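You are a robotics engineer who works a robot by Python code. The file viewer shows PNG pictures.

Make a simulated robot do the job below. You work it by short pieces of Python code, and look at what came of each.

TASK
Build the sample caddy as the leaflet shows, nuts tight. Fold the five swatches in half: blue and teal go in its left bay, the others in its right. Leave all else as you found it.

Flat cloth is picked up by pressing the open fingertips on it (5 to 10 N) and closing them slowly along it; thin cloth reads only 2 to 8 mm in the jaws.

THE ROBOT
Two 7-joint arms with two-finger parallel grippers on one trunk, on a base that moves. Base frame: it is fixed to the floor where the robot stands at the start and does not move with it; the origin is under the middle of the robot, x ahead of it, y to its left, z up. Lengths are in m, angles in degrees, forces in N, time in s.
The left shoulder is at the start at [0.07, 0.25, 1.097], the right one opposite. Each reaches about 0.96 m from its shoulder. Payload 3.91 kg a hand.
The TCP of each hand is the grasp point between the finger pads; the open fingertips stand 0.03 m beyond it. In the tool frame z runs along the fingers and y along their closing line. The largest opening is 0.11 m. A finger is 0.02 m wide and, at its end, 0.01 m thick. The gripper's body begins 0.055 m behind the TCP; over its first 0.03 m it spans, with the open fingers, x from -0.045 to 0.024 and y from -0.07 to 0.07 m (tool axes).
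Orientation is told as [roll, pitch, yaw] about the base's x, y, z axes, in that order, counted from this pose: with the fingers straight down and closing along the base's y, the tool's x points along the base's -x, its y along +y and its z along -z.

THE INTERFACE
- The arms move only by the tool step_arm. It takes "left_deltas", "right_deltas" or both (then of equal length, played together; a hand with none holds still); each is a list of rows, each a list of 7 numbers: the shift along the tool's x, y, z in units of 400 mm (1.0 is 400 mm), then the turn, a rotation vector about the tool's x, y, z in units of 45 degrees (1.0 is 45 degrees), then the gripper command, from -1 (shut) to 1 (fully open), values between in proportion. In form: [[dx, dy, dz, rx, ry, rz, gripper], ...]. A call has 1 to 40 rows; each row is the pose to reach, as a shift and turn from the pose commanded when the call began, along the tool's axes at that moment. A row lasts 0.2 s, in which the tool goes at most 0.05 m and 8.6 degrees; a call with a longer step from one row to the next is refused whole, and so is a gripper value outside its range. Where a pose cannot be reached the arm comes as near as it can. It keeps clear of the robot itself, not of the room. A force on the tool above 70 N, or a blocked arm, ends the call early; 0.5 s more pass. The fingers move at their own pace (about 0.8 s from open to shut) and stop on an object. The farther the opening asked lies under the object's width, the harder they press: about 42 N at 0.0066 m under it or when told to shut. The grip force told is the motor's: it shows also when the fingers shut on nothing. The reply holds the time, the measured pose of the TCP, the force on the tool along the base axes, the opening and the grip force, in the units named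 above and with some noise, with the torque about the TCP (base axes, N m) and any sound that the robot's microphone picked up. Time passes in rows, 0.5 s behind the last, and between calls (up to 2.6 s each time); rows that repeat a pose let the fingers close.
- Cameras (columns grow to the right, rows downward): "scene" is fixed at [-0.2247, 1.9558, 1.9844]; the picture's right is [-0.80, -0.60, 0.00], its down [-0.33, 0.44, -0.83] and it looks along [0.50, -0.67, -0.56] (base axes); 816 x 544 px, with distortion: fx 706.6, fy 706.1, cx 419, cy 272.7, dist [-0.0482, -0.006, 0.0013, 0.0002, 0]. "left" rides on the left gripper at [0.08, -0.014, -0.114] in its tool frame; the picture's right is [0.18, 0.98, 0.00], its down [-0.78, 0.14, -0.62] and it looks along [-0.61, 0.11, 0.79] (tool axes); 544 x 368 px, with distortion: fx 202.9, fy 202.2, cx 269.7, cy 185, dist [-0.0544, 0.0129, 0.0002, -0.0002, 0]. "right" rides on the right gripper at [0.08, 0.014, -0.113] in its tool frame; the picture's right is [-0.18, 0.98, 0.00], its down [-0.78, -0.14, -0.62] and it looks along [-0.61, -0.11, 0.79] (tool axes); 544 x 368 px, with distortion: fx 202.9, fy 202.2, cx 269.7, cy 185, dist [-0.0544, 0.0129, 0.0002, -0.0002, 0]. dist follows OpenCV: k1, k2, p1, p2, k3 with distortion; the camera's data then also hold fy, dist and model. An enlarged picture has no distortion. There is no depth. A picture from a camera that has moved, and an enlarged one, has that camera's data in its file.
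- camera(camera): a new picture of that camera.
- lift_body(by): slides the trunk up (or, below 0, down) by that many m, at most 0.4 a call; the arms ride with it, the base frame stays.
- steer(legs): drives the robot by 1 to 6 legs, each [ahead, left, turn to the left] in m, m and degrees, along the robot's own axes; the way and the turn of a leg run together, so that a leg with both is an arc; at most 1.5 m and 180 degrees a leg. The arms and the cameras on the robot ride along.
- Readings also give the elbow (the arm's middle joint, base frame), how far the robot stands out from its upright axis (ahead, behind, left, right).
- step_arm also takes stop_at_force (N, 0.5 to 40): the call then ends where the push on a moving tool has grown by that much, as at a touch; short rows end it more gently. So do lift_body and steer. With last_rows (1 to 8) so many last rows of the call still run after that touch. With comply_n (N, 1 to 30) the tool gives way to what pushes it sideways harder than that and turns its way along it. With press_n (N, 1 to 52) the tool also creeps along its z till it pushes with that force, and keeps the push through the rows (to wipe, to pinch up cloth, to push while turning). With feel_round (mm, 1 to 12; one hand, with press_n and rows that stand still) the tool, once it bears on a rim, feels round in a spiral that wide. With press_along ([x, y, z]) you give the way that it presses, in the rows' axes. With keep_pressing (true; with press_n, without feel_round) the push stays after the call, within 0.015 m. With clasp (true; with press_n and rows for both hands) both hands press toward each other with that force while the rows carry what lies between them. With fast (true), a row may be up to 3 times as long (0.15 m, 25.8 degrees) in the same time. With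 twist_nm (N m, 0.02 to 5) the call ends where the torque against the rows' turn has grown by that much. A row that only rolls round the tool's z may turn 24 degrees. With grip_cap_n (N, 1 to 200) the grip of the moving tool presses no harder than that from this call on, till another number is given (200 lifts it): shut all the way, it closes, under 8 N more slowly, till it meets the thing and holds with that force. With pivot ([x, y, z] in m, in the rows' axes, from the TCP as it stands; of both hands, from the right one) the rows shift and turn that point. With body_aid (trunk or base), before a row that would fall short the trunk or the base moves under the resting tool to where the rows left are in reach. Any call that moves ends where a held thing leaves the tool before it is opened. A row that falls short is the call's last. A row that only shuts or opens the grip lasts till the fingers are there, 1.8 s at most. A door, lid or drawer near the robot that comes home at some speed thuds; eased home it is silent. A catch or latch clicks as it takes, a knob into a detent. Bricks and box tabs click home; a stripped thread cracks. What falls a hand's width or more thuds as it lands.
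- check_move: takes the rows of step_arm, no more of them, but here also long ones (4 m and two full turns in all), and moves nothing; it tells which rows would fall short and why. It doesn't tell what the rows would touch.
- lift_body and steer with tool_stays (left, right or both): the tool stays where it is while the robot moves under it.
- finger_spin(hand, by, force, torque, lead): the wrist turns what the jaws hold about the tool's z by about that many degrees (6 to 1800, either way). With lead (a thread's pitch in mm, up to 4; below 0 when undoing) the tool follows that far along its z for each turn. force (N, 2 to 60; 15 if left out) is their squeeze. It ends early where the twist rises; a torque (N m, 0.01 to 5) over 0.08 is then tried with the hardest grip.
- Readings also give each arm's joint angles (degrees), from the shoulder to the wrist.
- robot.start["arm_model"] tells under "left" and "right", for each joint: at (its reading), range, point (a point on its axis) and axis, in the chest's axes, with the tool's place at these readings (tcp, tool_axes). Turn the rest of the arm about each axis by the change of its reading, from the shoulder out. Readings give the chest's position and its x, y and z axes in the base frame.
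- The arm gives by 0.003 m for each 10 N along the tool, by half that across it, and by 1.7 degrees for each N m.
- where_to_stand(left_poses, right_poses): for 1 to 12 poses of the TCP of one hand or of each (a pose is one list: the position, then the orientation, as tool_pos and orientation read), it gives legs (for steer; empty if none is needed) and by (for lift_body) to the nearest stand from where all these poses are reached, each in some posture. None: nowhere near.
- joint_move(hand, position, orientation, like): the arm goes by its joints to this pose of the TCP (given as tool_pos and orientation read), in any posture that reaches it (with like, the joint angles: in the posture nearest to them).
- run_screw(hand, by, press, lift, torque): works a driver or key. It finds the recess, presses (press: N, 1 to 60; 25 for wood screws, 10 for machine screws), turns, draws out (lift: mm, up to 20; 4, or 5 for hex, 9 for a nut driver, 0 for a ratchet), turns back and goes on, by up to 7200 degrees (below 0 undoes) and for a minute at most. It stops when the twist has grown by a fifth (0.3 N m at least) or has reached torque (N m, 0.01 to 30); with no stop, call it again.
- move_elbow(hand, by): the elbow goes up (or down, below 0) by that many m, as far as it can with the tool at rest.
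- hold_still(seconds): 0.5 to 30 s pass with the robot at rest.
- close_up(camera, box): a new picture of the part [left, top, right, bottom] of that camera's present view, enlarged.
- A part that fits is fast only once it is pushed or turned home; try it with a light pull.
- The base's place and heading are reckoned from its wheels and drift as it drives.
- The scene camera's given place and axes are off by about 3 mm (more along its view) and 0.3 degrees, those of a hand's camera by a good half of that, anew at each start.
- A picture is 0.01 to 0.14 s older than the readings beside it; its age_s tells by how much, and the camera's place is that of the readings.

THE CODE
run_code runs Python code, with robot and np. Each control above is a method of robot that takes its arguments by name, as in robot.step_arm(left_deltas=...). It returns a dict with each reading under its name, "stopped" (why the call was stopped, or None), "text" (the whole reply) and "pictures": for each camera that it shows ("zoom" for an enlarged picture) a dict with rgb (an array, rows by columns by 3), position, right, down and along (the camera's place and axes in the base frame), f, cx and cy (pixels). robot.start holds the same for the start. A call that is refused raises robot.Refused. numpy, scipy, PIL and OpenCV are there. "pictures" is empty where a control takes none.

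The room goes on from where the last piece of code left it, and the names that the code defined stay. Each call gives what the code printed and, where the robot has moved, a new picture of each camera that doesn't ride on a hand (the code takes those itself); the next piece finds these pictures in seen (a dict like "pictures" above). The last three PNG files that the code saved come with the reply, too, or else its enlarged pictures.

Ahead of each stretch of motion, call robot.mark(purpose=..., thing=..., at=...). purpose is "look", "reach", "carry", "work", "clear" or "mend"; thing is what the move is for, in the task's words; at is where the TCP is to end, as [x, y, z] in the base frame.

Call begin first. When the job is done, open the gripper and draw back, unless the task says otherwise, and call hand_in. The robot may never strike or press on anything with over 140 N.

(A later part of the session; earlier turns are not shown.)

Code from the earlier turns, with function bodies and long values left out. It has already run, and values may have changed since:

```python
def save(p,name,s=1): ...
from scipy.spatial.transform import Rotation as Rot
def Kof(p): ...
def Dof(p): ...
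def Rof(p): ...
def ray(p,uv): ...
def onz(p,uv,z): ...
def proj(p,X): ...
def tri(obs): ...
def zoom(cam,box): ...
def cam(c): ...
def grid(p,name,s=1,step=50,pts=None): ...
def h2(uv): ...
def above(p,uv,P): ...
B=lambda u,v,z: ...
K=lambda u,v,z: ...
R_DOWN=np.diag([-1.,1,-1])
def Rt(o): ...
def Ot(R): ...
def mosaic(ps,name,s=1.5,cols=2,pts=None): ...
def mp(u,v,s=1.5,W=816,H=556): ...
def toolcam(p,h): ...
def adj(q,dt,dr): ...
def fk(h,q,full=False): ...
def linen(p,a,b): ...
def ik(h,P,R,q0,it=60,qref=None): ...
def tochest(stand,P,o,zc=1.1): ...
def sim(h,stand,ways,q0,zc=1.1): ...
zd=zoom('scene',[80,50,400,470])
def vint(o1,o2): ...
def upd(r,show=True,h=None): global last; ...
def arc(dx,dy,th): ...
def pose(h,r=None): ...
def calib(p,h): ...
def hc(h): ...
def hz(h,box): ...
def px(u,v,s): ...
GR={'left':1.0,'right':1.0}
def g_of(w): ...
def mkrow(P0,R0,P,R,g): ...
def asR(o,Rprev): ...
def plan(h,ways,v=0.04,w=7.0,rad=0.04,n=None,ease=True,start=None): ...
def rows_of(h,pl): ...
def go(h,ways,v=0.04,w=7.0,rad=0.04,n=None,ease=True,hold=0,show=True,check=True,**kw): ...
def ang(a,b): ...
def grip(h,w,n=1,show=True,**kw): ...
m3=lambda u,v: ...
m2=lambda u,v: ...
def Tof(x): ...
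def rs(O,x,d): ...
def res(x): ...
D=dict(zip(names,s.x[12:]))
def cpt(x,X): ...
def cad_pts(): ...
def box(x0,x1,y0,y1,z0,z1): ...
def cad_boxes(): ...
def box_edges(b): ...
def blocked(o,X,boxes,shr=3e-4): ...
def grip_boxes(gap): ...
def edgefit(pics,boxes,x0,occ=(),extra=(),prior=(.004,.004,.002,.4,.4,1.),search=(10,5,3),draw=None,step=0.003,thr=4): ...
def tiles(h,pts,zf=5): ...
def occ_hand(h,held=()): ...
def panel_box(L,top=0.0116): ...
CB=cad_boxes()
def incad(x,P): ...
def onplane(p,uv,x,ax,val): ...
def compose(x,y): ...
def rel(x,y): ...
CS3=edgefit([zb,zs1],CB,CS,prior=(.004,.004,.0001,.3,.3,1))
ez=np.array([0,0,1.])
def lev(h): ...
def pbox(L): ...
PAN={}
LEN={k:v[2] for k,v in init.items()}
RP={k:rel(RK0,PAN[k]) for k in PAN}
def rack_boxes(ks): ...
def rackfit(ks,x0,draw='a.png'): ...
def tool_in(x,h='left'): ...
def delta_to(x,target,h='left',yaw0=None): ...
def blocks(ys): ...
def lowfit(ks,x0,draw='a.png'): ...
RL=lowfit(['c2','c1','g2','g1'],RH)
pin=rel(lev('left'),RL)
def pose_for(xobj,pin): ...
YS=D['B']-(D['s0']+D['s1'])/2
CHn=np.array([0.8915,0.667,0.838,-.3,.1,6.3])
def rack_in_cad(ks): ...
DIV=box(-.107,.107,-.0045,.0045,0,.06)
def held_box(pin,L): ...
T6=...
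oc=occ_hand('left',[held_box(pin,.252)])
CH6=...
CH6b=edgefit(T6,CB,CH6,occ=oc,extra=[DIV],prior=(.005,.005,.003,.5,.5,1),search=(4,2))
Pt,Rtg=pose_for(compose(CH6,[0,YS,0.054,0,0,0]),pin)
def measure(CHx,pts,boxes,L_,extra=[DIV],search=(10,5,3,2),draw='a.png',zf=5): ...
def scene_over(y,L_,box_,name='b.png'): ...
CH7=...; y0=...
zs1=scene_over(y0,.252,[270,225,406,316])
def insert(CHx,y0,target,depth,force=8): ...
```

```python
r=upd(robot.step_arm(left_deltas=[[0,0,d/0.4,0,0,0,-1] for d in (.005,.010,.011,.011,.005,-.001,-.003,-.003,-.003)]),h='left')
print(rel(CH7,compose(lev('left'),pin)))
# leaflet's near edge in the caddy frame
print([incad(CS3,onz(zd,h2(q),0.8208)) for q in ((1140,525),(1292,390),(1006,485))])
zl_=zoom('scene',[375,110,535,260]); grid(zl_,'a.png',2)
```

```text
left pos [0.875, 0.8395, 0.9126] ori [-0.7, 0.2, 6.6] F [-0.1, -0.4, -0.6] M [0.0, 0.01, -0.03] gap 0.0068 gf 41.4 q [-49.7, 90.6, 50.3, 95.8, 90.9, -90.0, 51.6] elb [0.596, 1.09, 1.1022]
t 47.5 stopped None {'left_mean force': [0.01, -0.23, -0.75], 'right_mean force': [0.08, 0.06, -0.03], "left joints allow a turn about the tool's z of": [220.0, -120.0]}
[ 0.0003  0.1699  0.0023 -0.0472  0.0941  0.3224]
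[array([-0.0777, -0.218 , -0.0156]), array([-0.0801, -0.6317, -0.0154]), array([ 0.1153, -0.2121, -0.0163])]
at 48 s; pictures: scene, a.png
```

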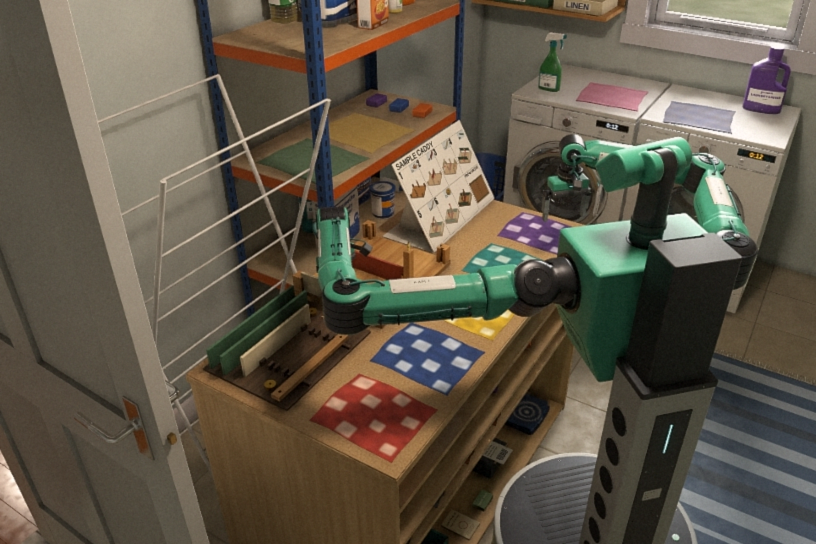

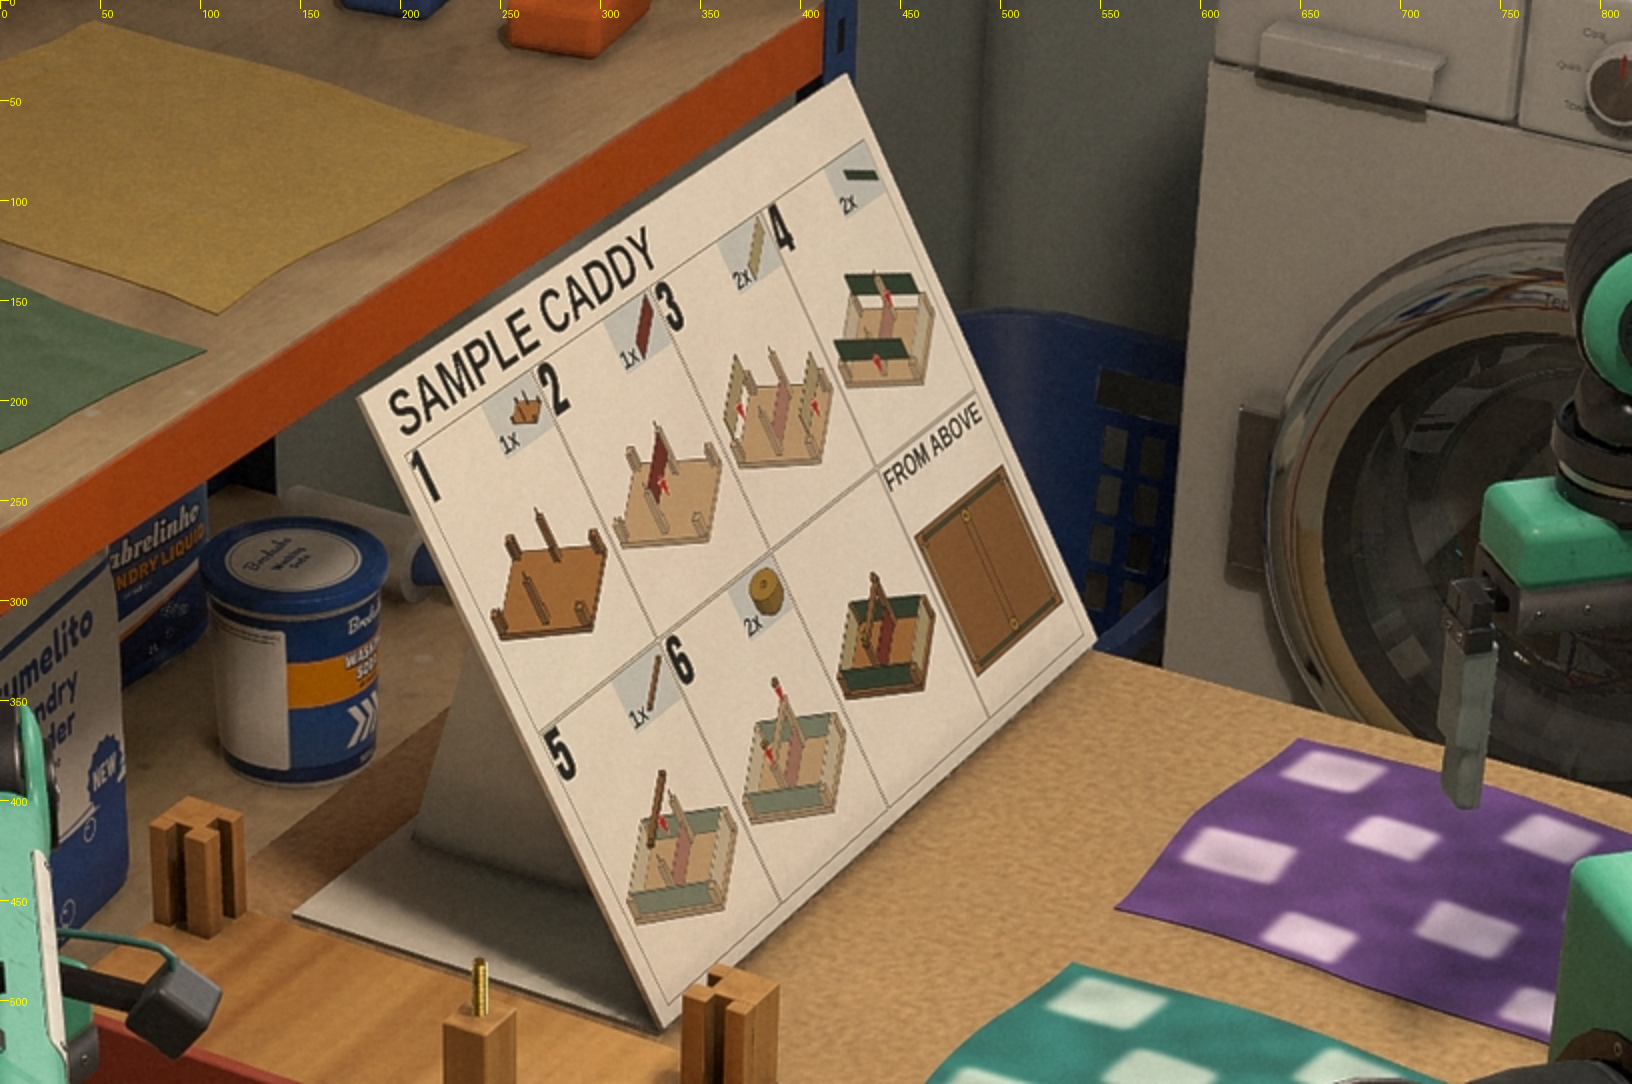

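```python
def release(h,down=0.0,gap=.024):
    P,R=pose(h); pl=([(P-ez*down,R,GR[h])] if down else [])+[(P-ez*down,R,g_of(gap))]
    r=upd(robot.step_arm(**{h+'_deltas':rows_of(h,pl)}),h=h); GR[h]=g_of(gap); return r
robot.mark(purpose='clear',thing='first cream side panel',at=[0.875,0.84,0.96])
release('left',.003)
b0=onplane(zl_,m2(664,1030),CS3,2,-.016); print(b0,onplane(zl_,m2(364,397),CS3,1,b0[1]),onplane(zl_,m2(292,916),CS3,2,-.013))
# gripper outline from its own camera, in tool axes
Lc=toolcam(hc('left'),'left')
def tp(uv,ax,val):
    o,d=ray(Lc,uv); return o+d*(val-o[ax])/d[ax]
for uv in ((405,592),(313,710),(1203,690),(1279,808),(330,735),(110,1020),(1417,1080)): print(uv,tp(px(*uv,3),0,.0227))
```

```text
left pos [0.875, 0.8398, 0.9102] ori [-0.7, 0.3, 6.6] F [0.1, 0.3, 0.1] M [-0.03, 0.02, 0.01] gap 0.0239 gf 0.0 q [-49.8, 90.6, 50.1, 95.7, 91.0, -89.7, 51.5] elb [0.5961, 1.091, 1.1019]
t 48.2 stopped None {"left joints allow a turn about the tool's z of": [220.0, -120.0]}
[-0.0752 -0.2166 -0.016 ] [ 0.0738 -0.2166  0.2454] [ 0.1118 -0.2078 -0.013 ]
(405, 592) [ 0.0227 -0.0544 -0.0552]
(313, 710) [ 0.0227 -0.0544 -0.0733]
(1203, 690) [ 0.0227  0.0547 -0.0545]
(1279, 808) [ 0.0227  0.0549 -0.073 ]
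(330, 735) [ 0.0227 -0.0512 -0.0759]
(110, 1020) [ 0.0227 -0.052  -0.0992]
(1417, 1080) [ 0.0227  0.0511 -0.0991]
at 48 s; pictures: scene
```

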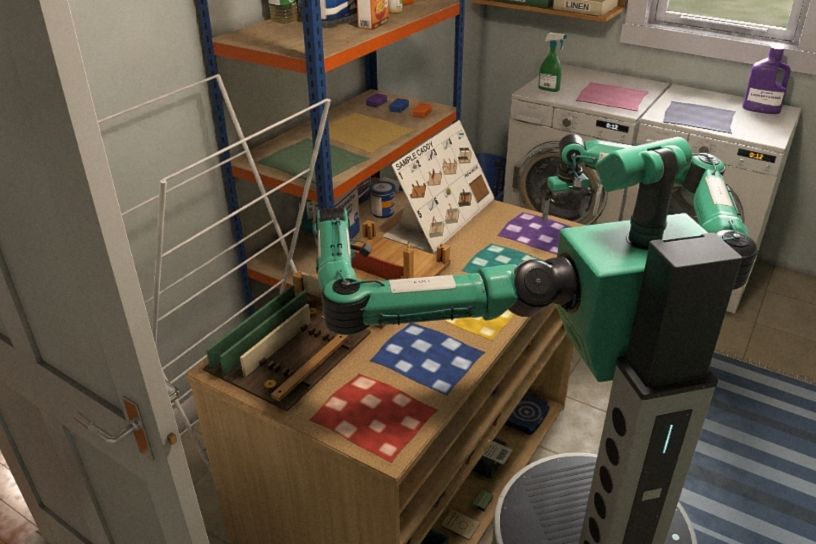

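```python
Ph=cpt(RL,[-.052,RP['c1'][1],.13]); print(Ph)
robot.mark(purpose='reach',thing='second cream side panel',at=(Ph-ez*.058).tolist())
P,R=pose('left')
r=go('left',[((P[0],P[1],0.965),R),(Ph,RL[3:],.024)],v=0.045,w=8,rad=0.02)
def rackfit2(ks,x0,xg,draw='a.png',search=(14,7,3,2)):
    k=ks[0]; y=RP[k][1]
    pts=[[RP[k][0]-LEN[k]/2+.012,y+.015,.06],[xg,y+.015,.06],[xg-.04,y+.08,.06],[-.068,y-.05,.012]]
    T=tiles('left',cpt(x0,pts),zf=4)
    bl=[box(-.078,-.058,yy-.0106,yy-.0046,0,.012) for yy in (-.045,0,.045,.09,.135)]+[box(-.078,-.058,yy+.0046,yy+.0106,0,.012) for yy in (-.045,0,.045,.09,.135)]
    return edgefit(T,rack_boxes(ks)+[b for b in bl if b[1][1]<y-.01],x0,occ=occ_hand('left'),extra=bl,prior=(.004,.004,.003,.3,.3,1),search=search,draw=draw,step=.001,thr=3)
RH2=rackfit2(['c1','g2','g1'],RL,-.05); print(tool_in(RH2))
```

```text
[0.8705 1.1174 0.958 ]
left pos [0.8705, 1.1171, 0.9578] ori [0.1, -0.8, -83.6] F [0.2, 0.1, 0.2] M [0.0, 0.04, 0.0] gap 0.0239 gf 0.0 q [-42.4, 72.6, 70.6, 75.8, 70.5, -111.4, -77.6] elb [0.5201, 1.1351, 1.019]
t 51.5 stopped None {"left joints allow a turn about the tool's z of": [90.0, -250.0]}
fit [  0.8334   1.057    0.8277   0.2925  -0.8361 -83.3704] n 744 med 0.58
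[-0.0535  0.0445  0.1307 -0.1958  0.0349 -0.2298]
at 51 s; pictures: scene, a.png
```

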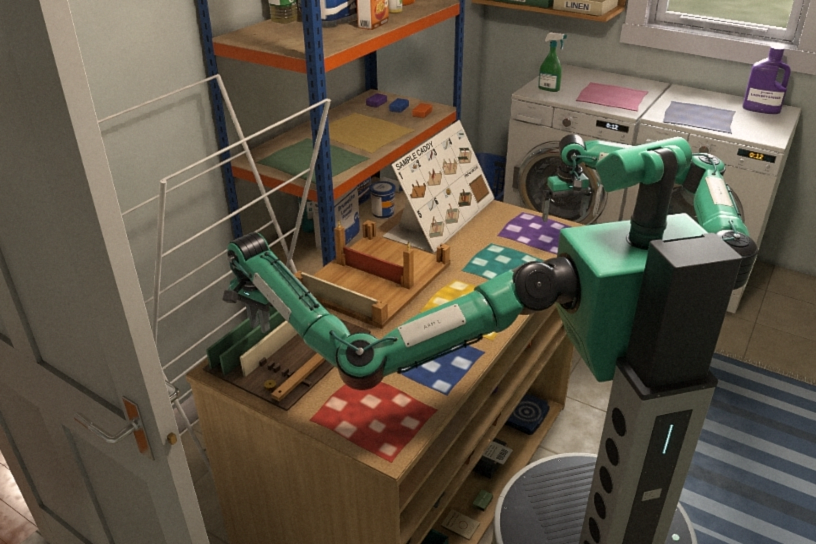

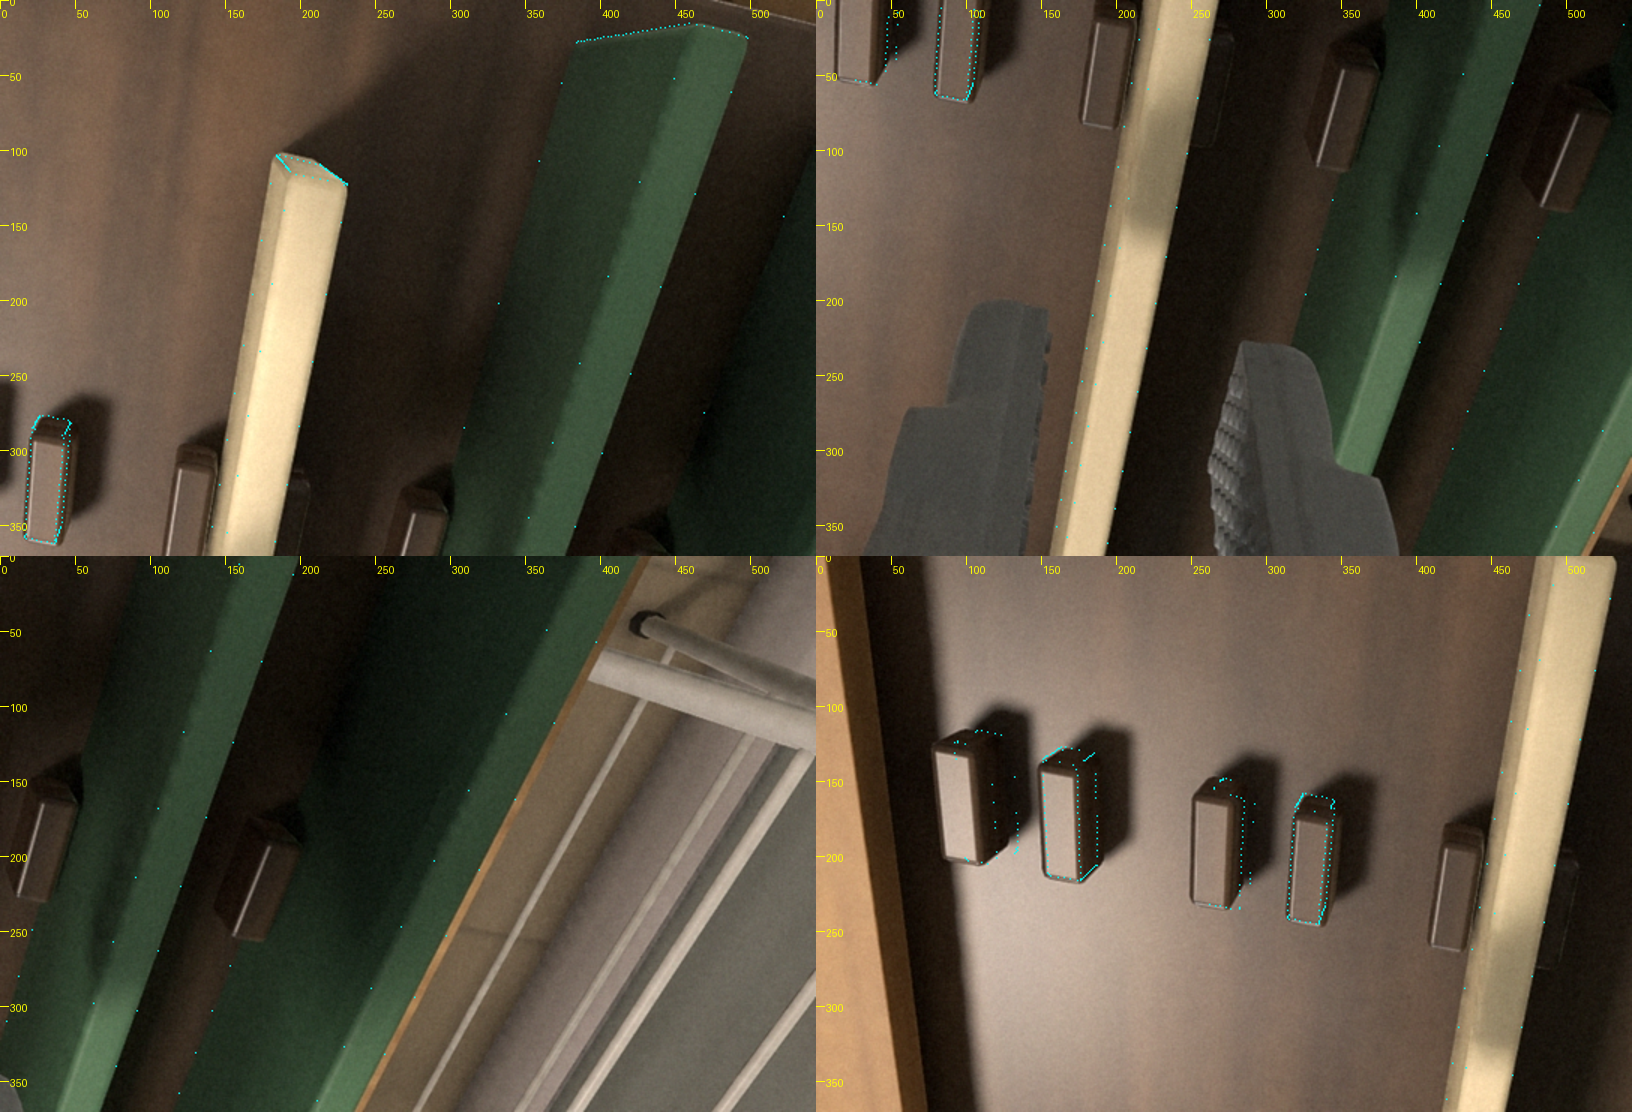

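```python
def pick(k,RHx,xg):
    global pin
    Pg=cpt(RHx,[RP[k][0]+xg,RP[k][1],.0716]); o=RHx[3:].copy(); o[2]+=RP[k][5]
    pl=plan('left',[(Pg+ez*.03,o),(Pg,o)],v=0.02,rad=0.008); pl.append((pl[-1][0],pl[-1][1],-1.0))
    r=upd(robot.step_arm(left_deltas=rows_of('left',pl)),h='left'); GR['left']=-1
    pin=rel(lev('left'),compose(RHx,RP[k])); print('pin by pose',pin)
def pinfit(L_,draw='a.png'):
    lv=lev('left'); x0=compose(lv,pin); P,R=pose('left'); xe=L_/2-pin[0]
    T=tiles('left',[P+R@np.array([x,0,.012]) for x in (min(xe,.08)-.01,.04)],zf=5)
    f=edgefit(T,pbox(L_),x0,occ=occ_hand('left'),prior=(.002,.001,.0003,.1,.05,.5),draw=draw,step=.001,search=(10,5,2))
    y=rel(lv,f); print('pin by picture',y); return y
pick('c1',RH2,-.052); y=pinfit(.252)
```

```text
left pos [0.8712, 1.1145, 0.8984] ori [0.6, -0.6, -83.1] F [-0.4, 0.1, 0.1] M [-0.04, -0.01, -0.02] gap 0.0068 gf 42.1 q [-41.9, 69.5, 63.7, 77.0, 70.5, -104.3, -76.5] elb [0.5061, 1.1379, 1.001]
t 53.4 stopped None {"left joints allow a turn about the tool's z of": [90.0, -250.0]}
pin by pose [ 0.0518 -0.0002 -0.071  -0.3105 -0.2384 -0.231 ]
fit [  0.8777   1.0633   0.8279   0.3432  -0.4494 -83.111 ] n 88 med 0.24
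pin by picture [ 0.0509 -0.0005 -0.071  -0.2569  0.1505 -0.0126]
at 53 s; pictures: scene, a.png
```

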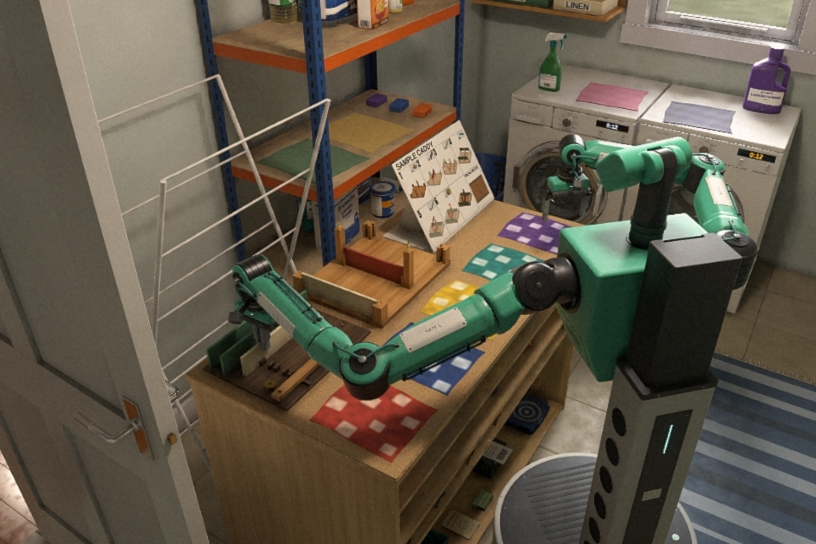

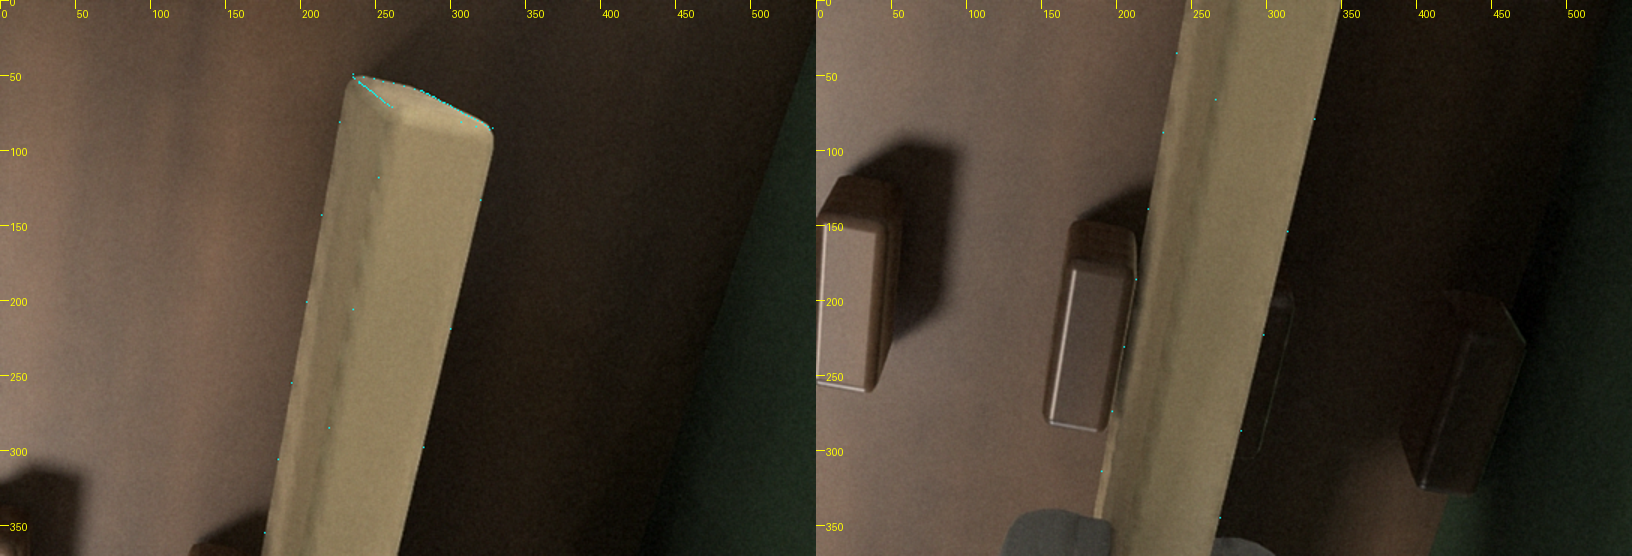

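```python
pin=np.array([0.051,0.0002,-0.071,0,-0.1,0.15])
CHn=np.array([0.892,0.667,0.838,-.5,0.1,6.3])
Pt,Rtg=pose_for(compose(CHn,[0,-YS,0.072,0,0,0]),pin); print(Pt,Ot(Rtg))
robot.mark(purpose='carry',thing='second cream side panel',at=(Pt-ez*.072).tolist())
P,R=pose('left')
r=go('left',[((P[0],P[1],0.99),R),((0.835,0.78,1.08),-5),((Pt[0]-.008,0.57,1.08),Rtg),((Pt[0],Pt[1]+.002,1.03),Rtg),(Pt,Rtg)],v=0.042,w=8,rad=0.03)
L=hc('left'); grid(L,'a.png',2.5,pts=cpt(CHn,cad_pts()))
```

```text
[0.8602 0.4935 0.9827] [-0.5005  0.1987  6.1491]
left pos [0.8596, 0.4932, 0.9856] ori [-0.7, 0.6, 6.2] F [0.1, -0.1, -0.3] M [0.01, 0.04, 0.0] gap 0.0068 gf 42.0 q [-60.2, 136.9, 53.4, 81.0, 114.4, -78.6, 73.6] elb [0.7001, 0.8289, 1.24]
t 58.3 stopped None {"left joints allow a turn about the tool's z of": [240.0, -100.0]}
at 58 s; pictures: scene, a.png
```

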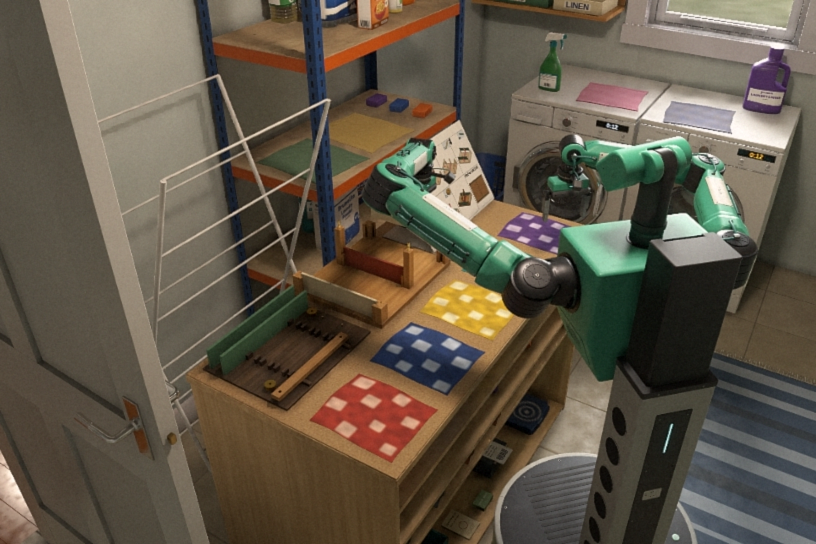

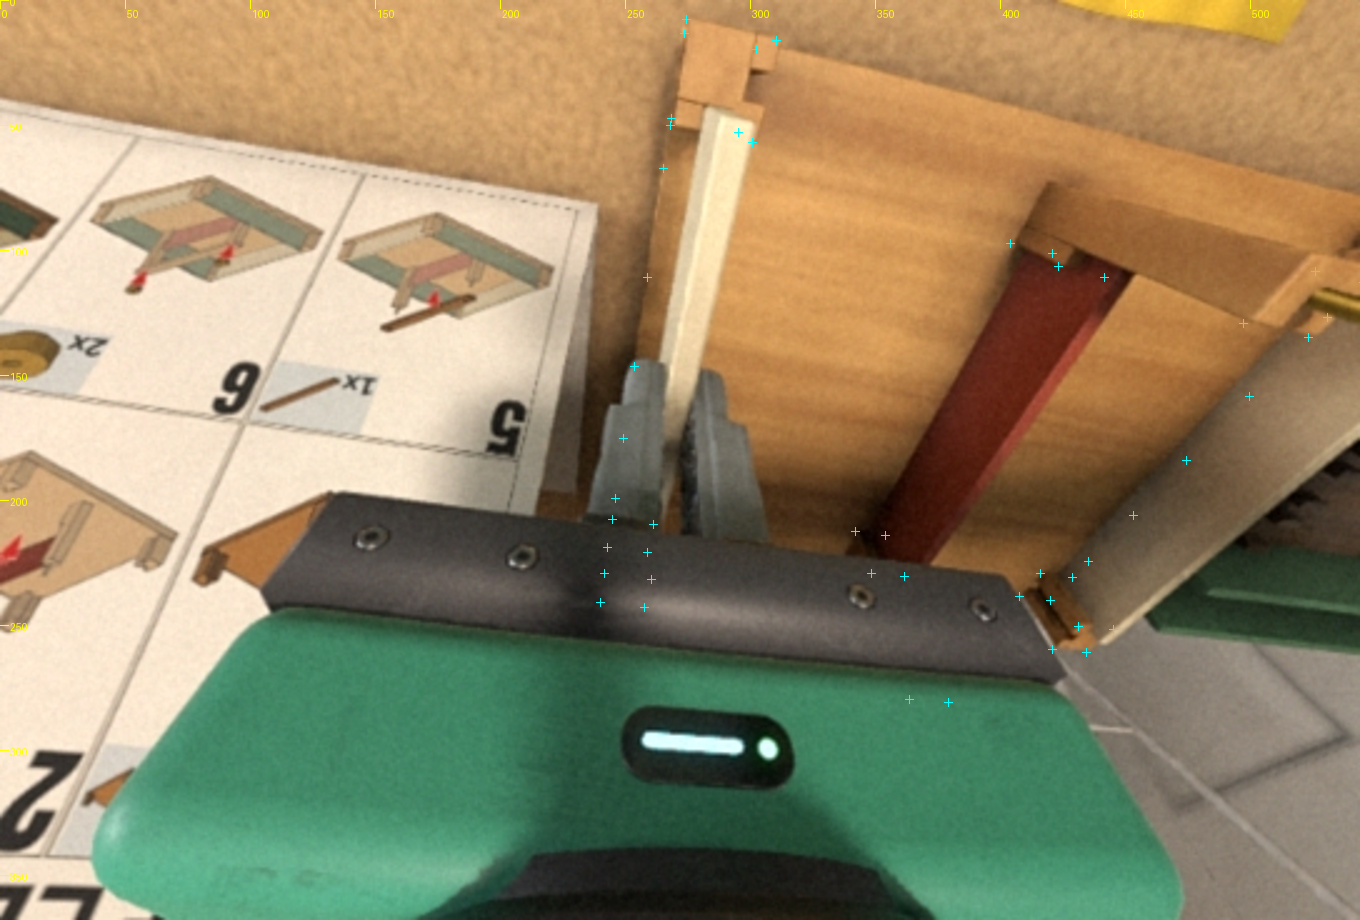

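```python
CL=box(-.126,.126,YS-.0045,YS+.0045,0,.06)
ptsR=[[-.13,-.17,.05],[-.04,-.184,0],[-.118,0,.03],[-.118,0,.1],[-.149,-.08,0],[.135,.17,.03]]
CH8,y0=measure(CHn,ptsR,CB,.252,extra=[DIV,CL],search=(16,8,4,2)); print(y0[1]+YS)
y=pinfit(.252,draw=None)
zs1=scene_over(y0,.252,[340,190,476,281])
```

```text
fit [ 0.8907  0.667   0.839  -0.5061  0.2751  6.5998] n 279 med 0.39
part in caddy [-0.0009 -0.1708  0.0736 -0.1911  0.2289 -0.2465]
-0.0006713011663400381
fit [ 0.9092  0.4979  0.9141 -0.6847  0.5247  6.1675] n 80 med 0.23
pin by picture [ 0.0506  0.0001 -0.071   0.0156 -0.0749 -0.0334]
at 58 s; pictures: a.png, b.png
```

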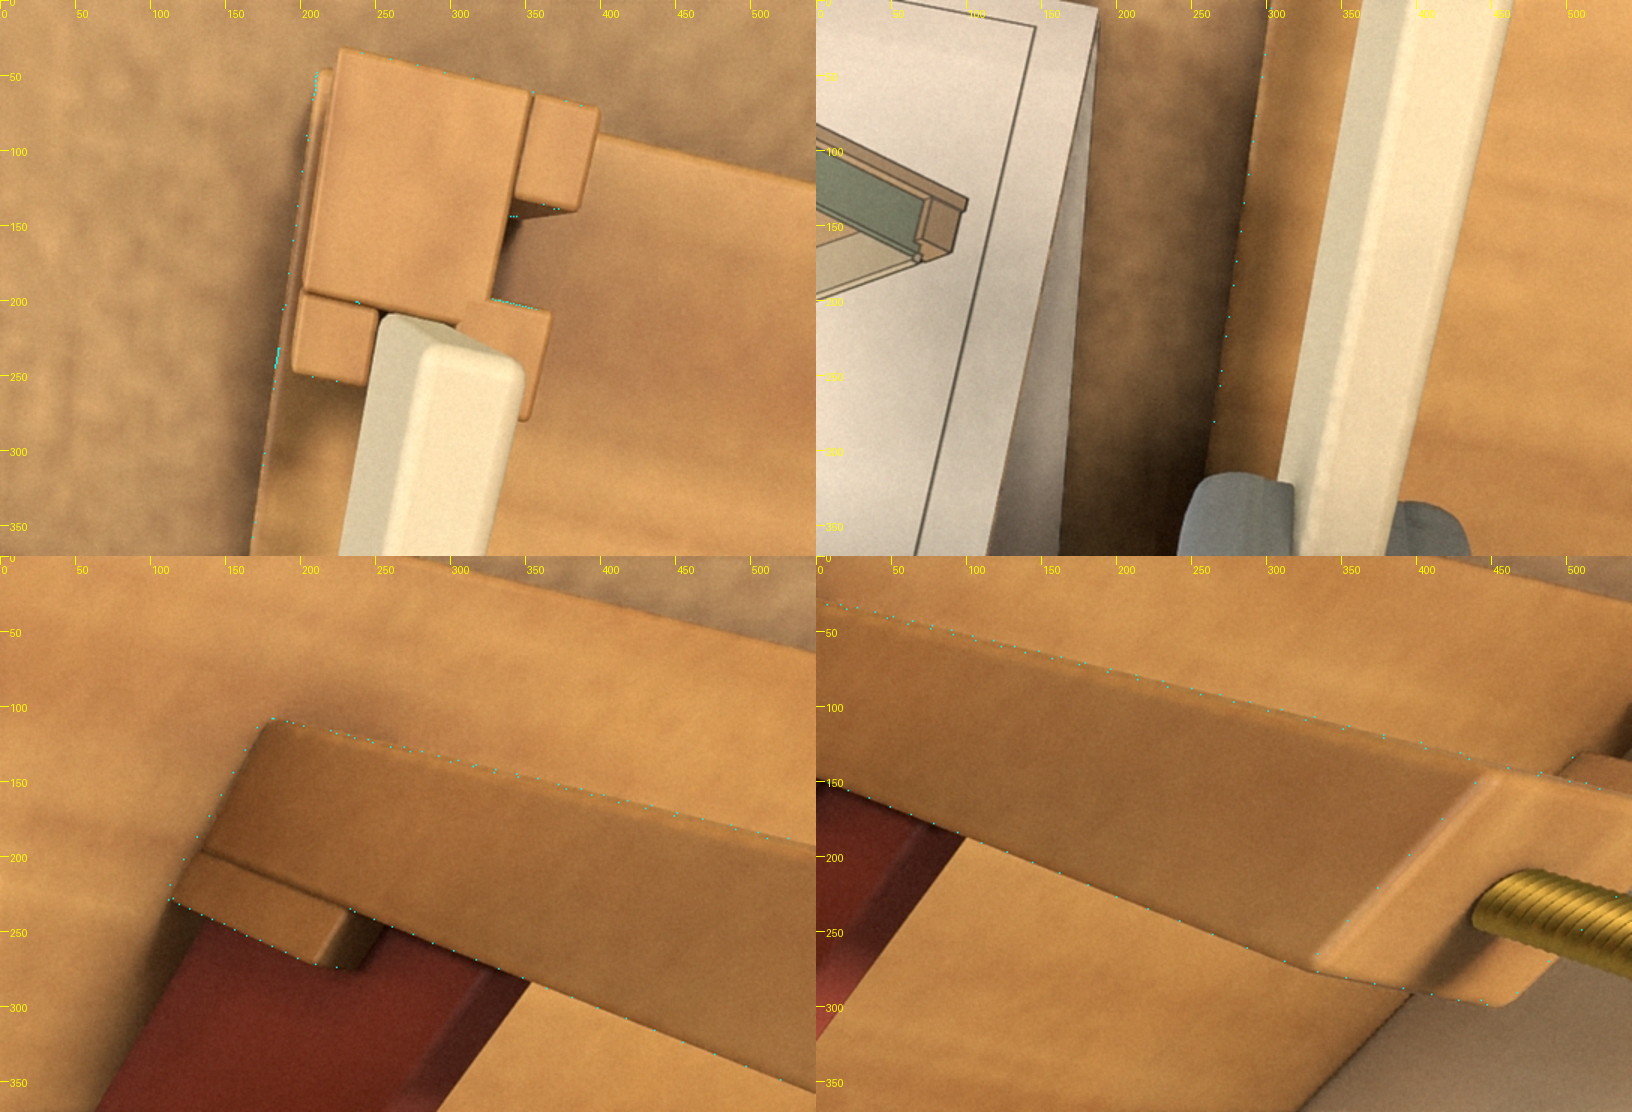

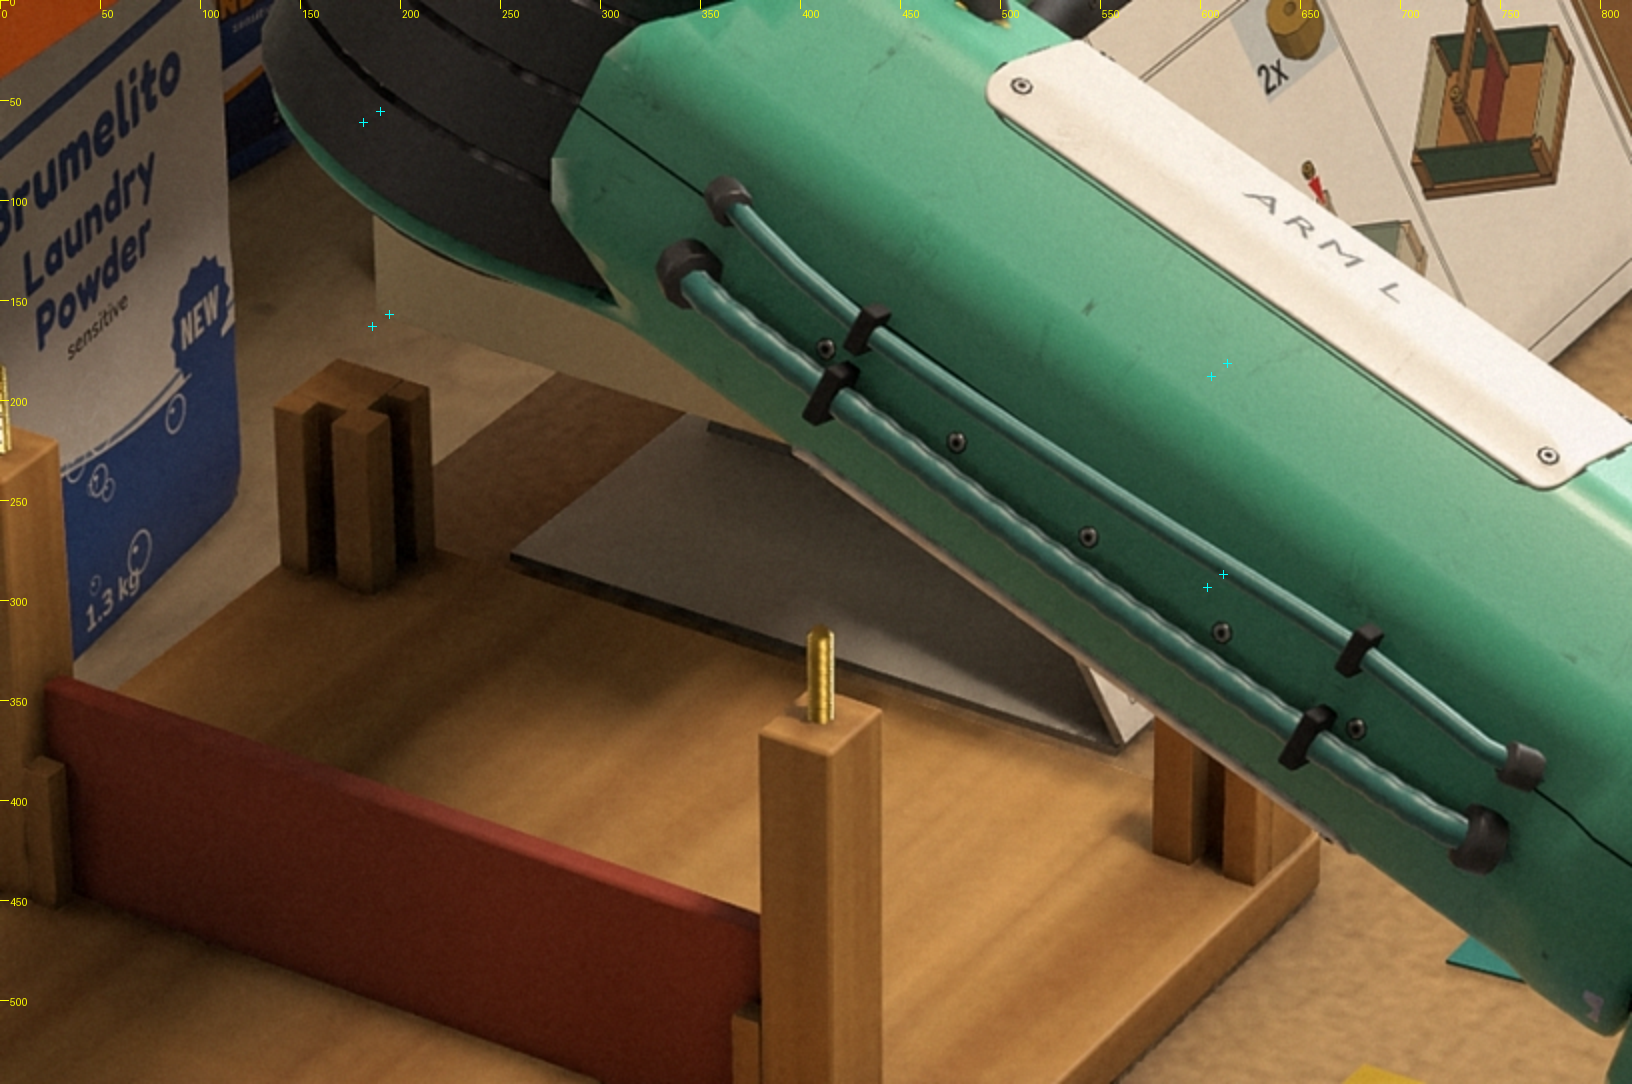

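```python
pin=np.array([0.0506,0.0001,-0.071,0,-0.1,0.05])
Pt,Rtg=pose_for(compose(CH8,[0,-YS,0.054,0,0,0]),pin)
r=go('left',[(Pt+ez*.008,Rtg),(Pt,Rtg)],v=0.008,rad=0.004)
CH9,y0=measure(CH8,ptsR,CB,.252,extra=[DIV,CL],search=(8,4,2)); print(y0[1]+YS)
zs1=scene_over(y0,.252,[340,190,476,281])
```

```text
left pos [0.8608, 0.4939, 0.9653] ori [-0.4, 0.3, 6.2] F [0.2, -0.1, -0.7] M [0.02, 0.06, 0.01] gap 0.0068 gf 41.3 q [-61.5, 136.9, 52.6, 81.5, 113.5, -76.7, 74.0] elb [0.7028, 0.8271, 1.2331]
t 59.4 stopped None {"left joints allow a turn about the tool's z of": [240.0, -100.0]}
fit [ 0.8908  0.6671  0.8399 -0.728   0.3563  6.6818] n 256 med 0.25
part in caddy [-0.     -0.17    0.052   0.3309 -0.1505 -0.433 ]
0.0001256592706009585
at 59 s; pictures: scene, a.png, b.png
```

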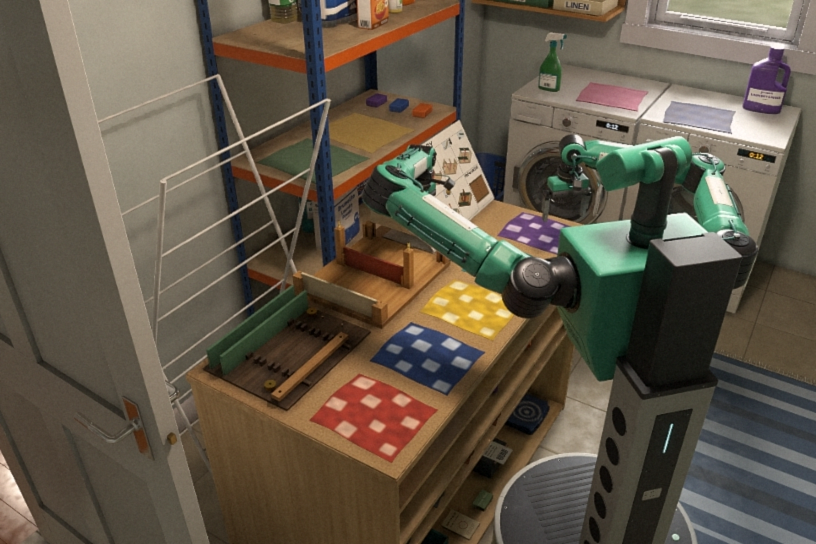

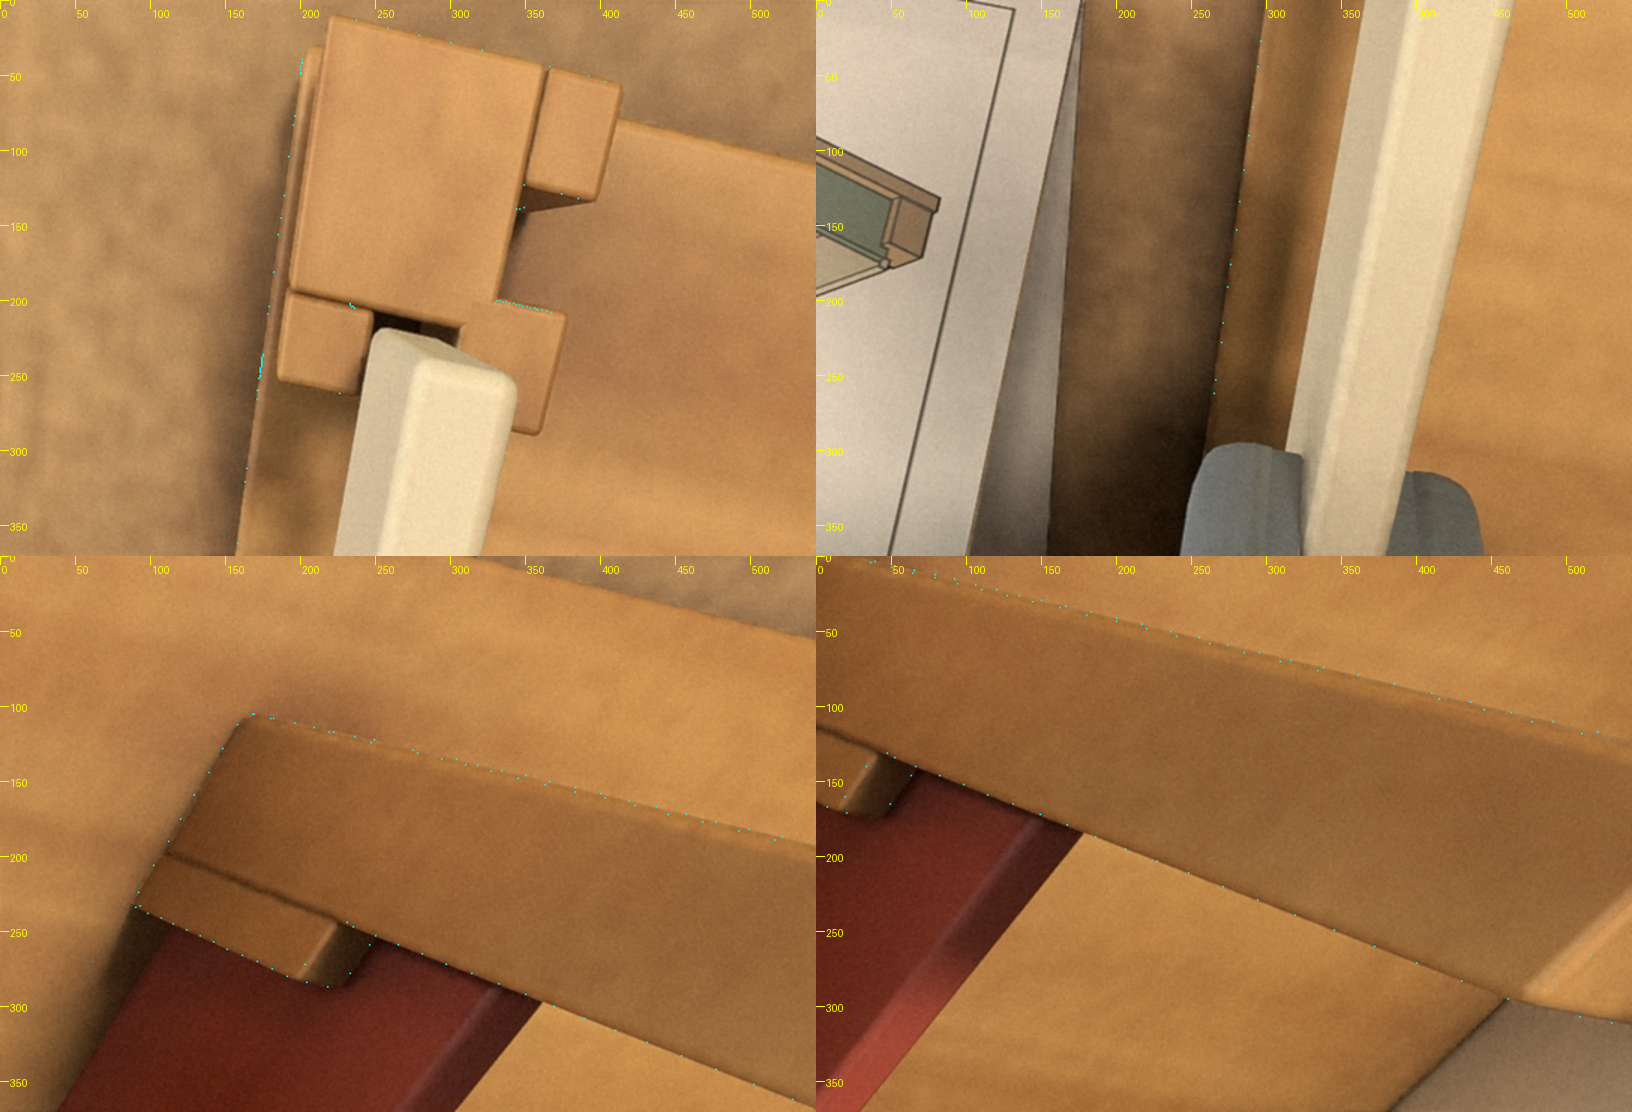

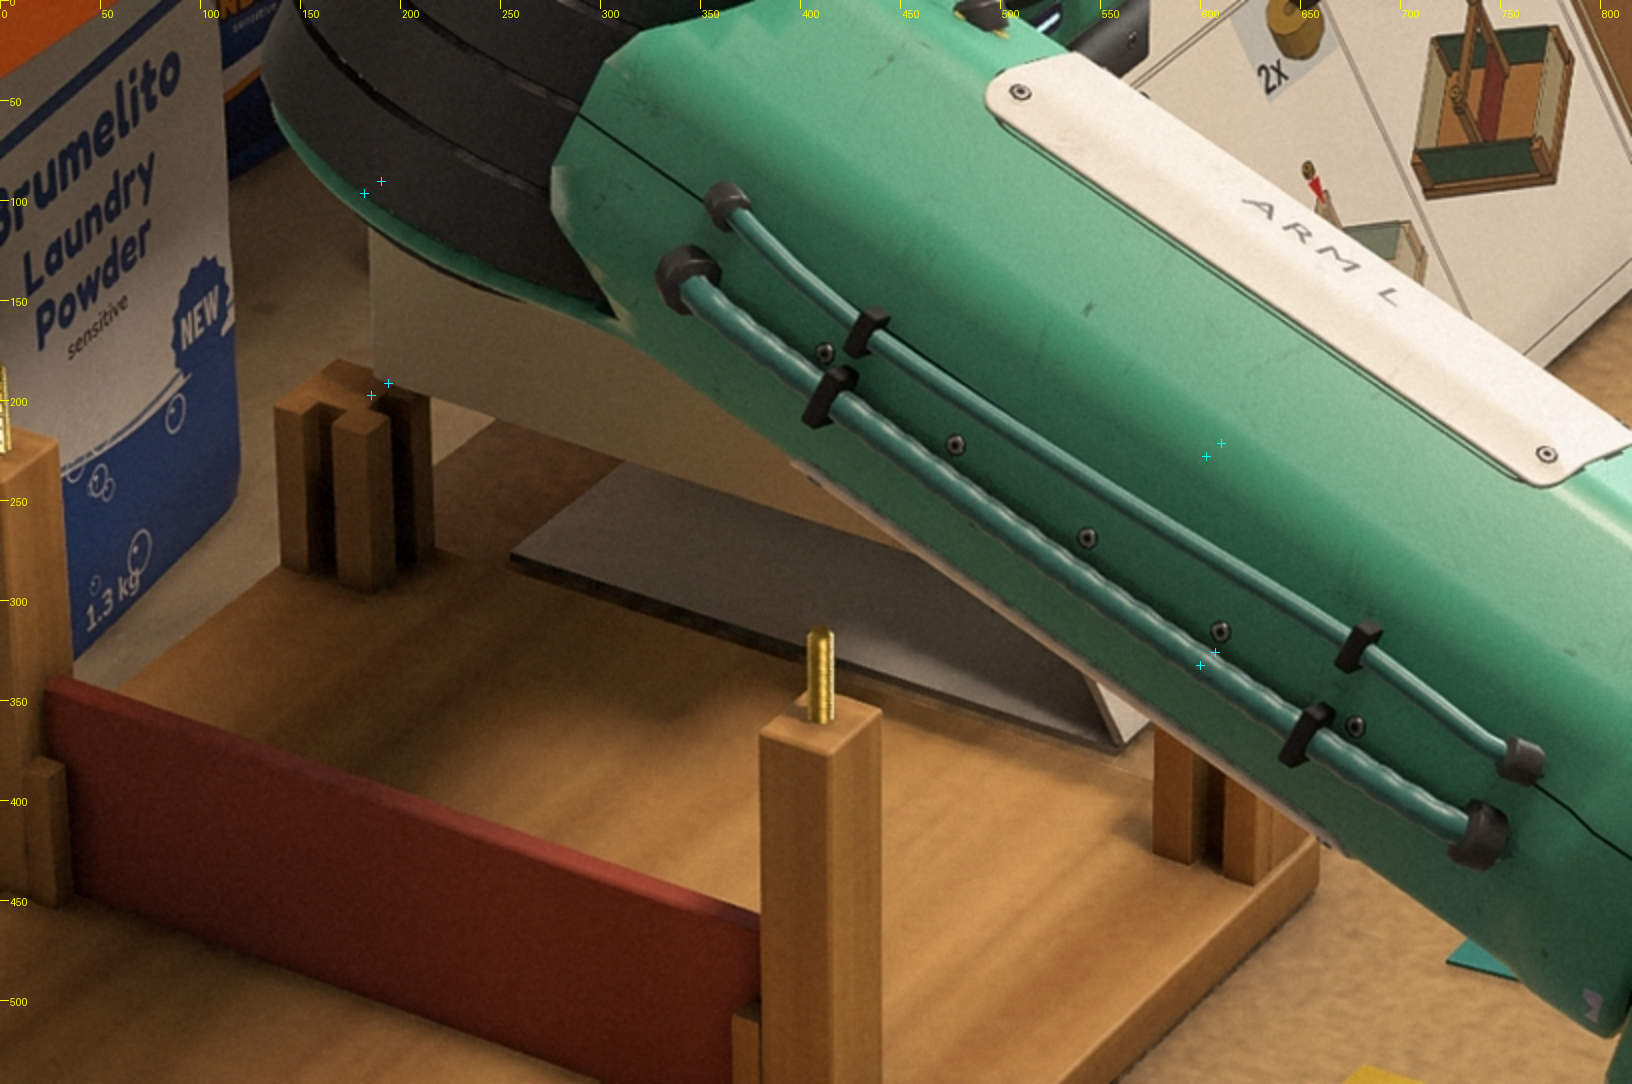

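```python
Z=tiles('left',cpt(CH9,[[-.127,-.17,.05]]),zf=6)[0]
A,B_,pw,pb,s0,s1,hp=[D[k] for k in ('A','B','pw','pb','s0','s1','hp')]
pp=[[-A+a,-B_+b,hp] for a,b in ((0,0),(pb,0),(pw,0),(pw,s0),(pb,s0),(pb,s1),(pw,pw),(s1,pw),(s0,pw),(0,pw))]
grid(Z,'a.png',3,pts=np.vstack([cpt(CH9,pp),cpt(compose(CH9,y0),[[-.126,y,z] for y in (-.0038,.0038) for z in (0,.06)])]))
```

```text
at 59 s; pictures: a.png
```

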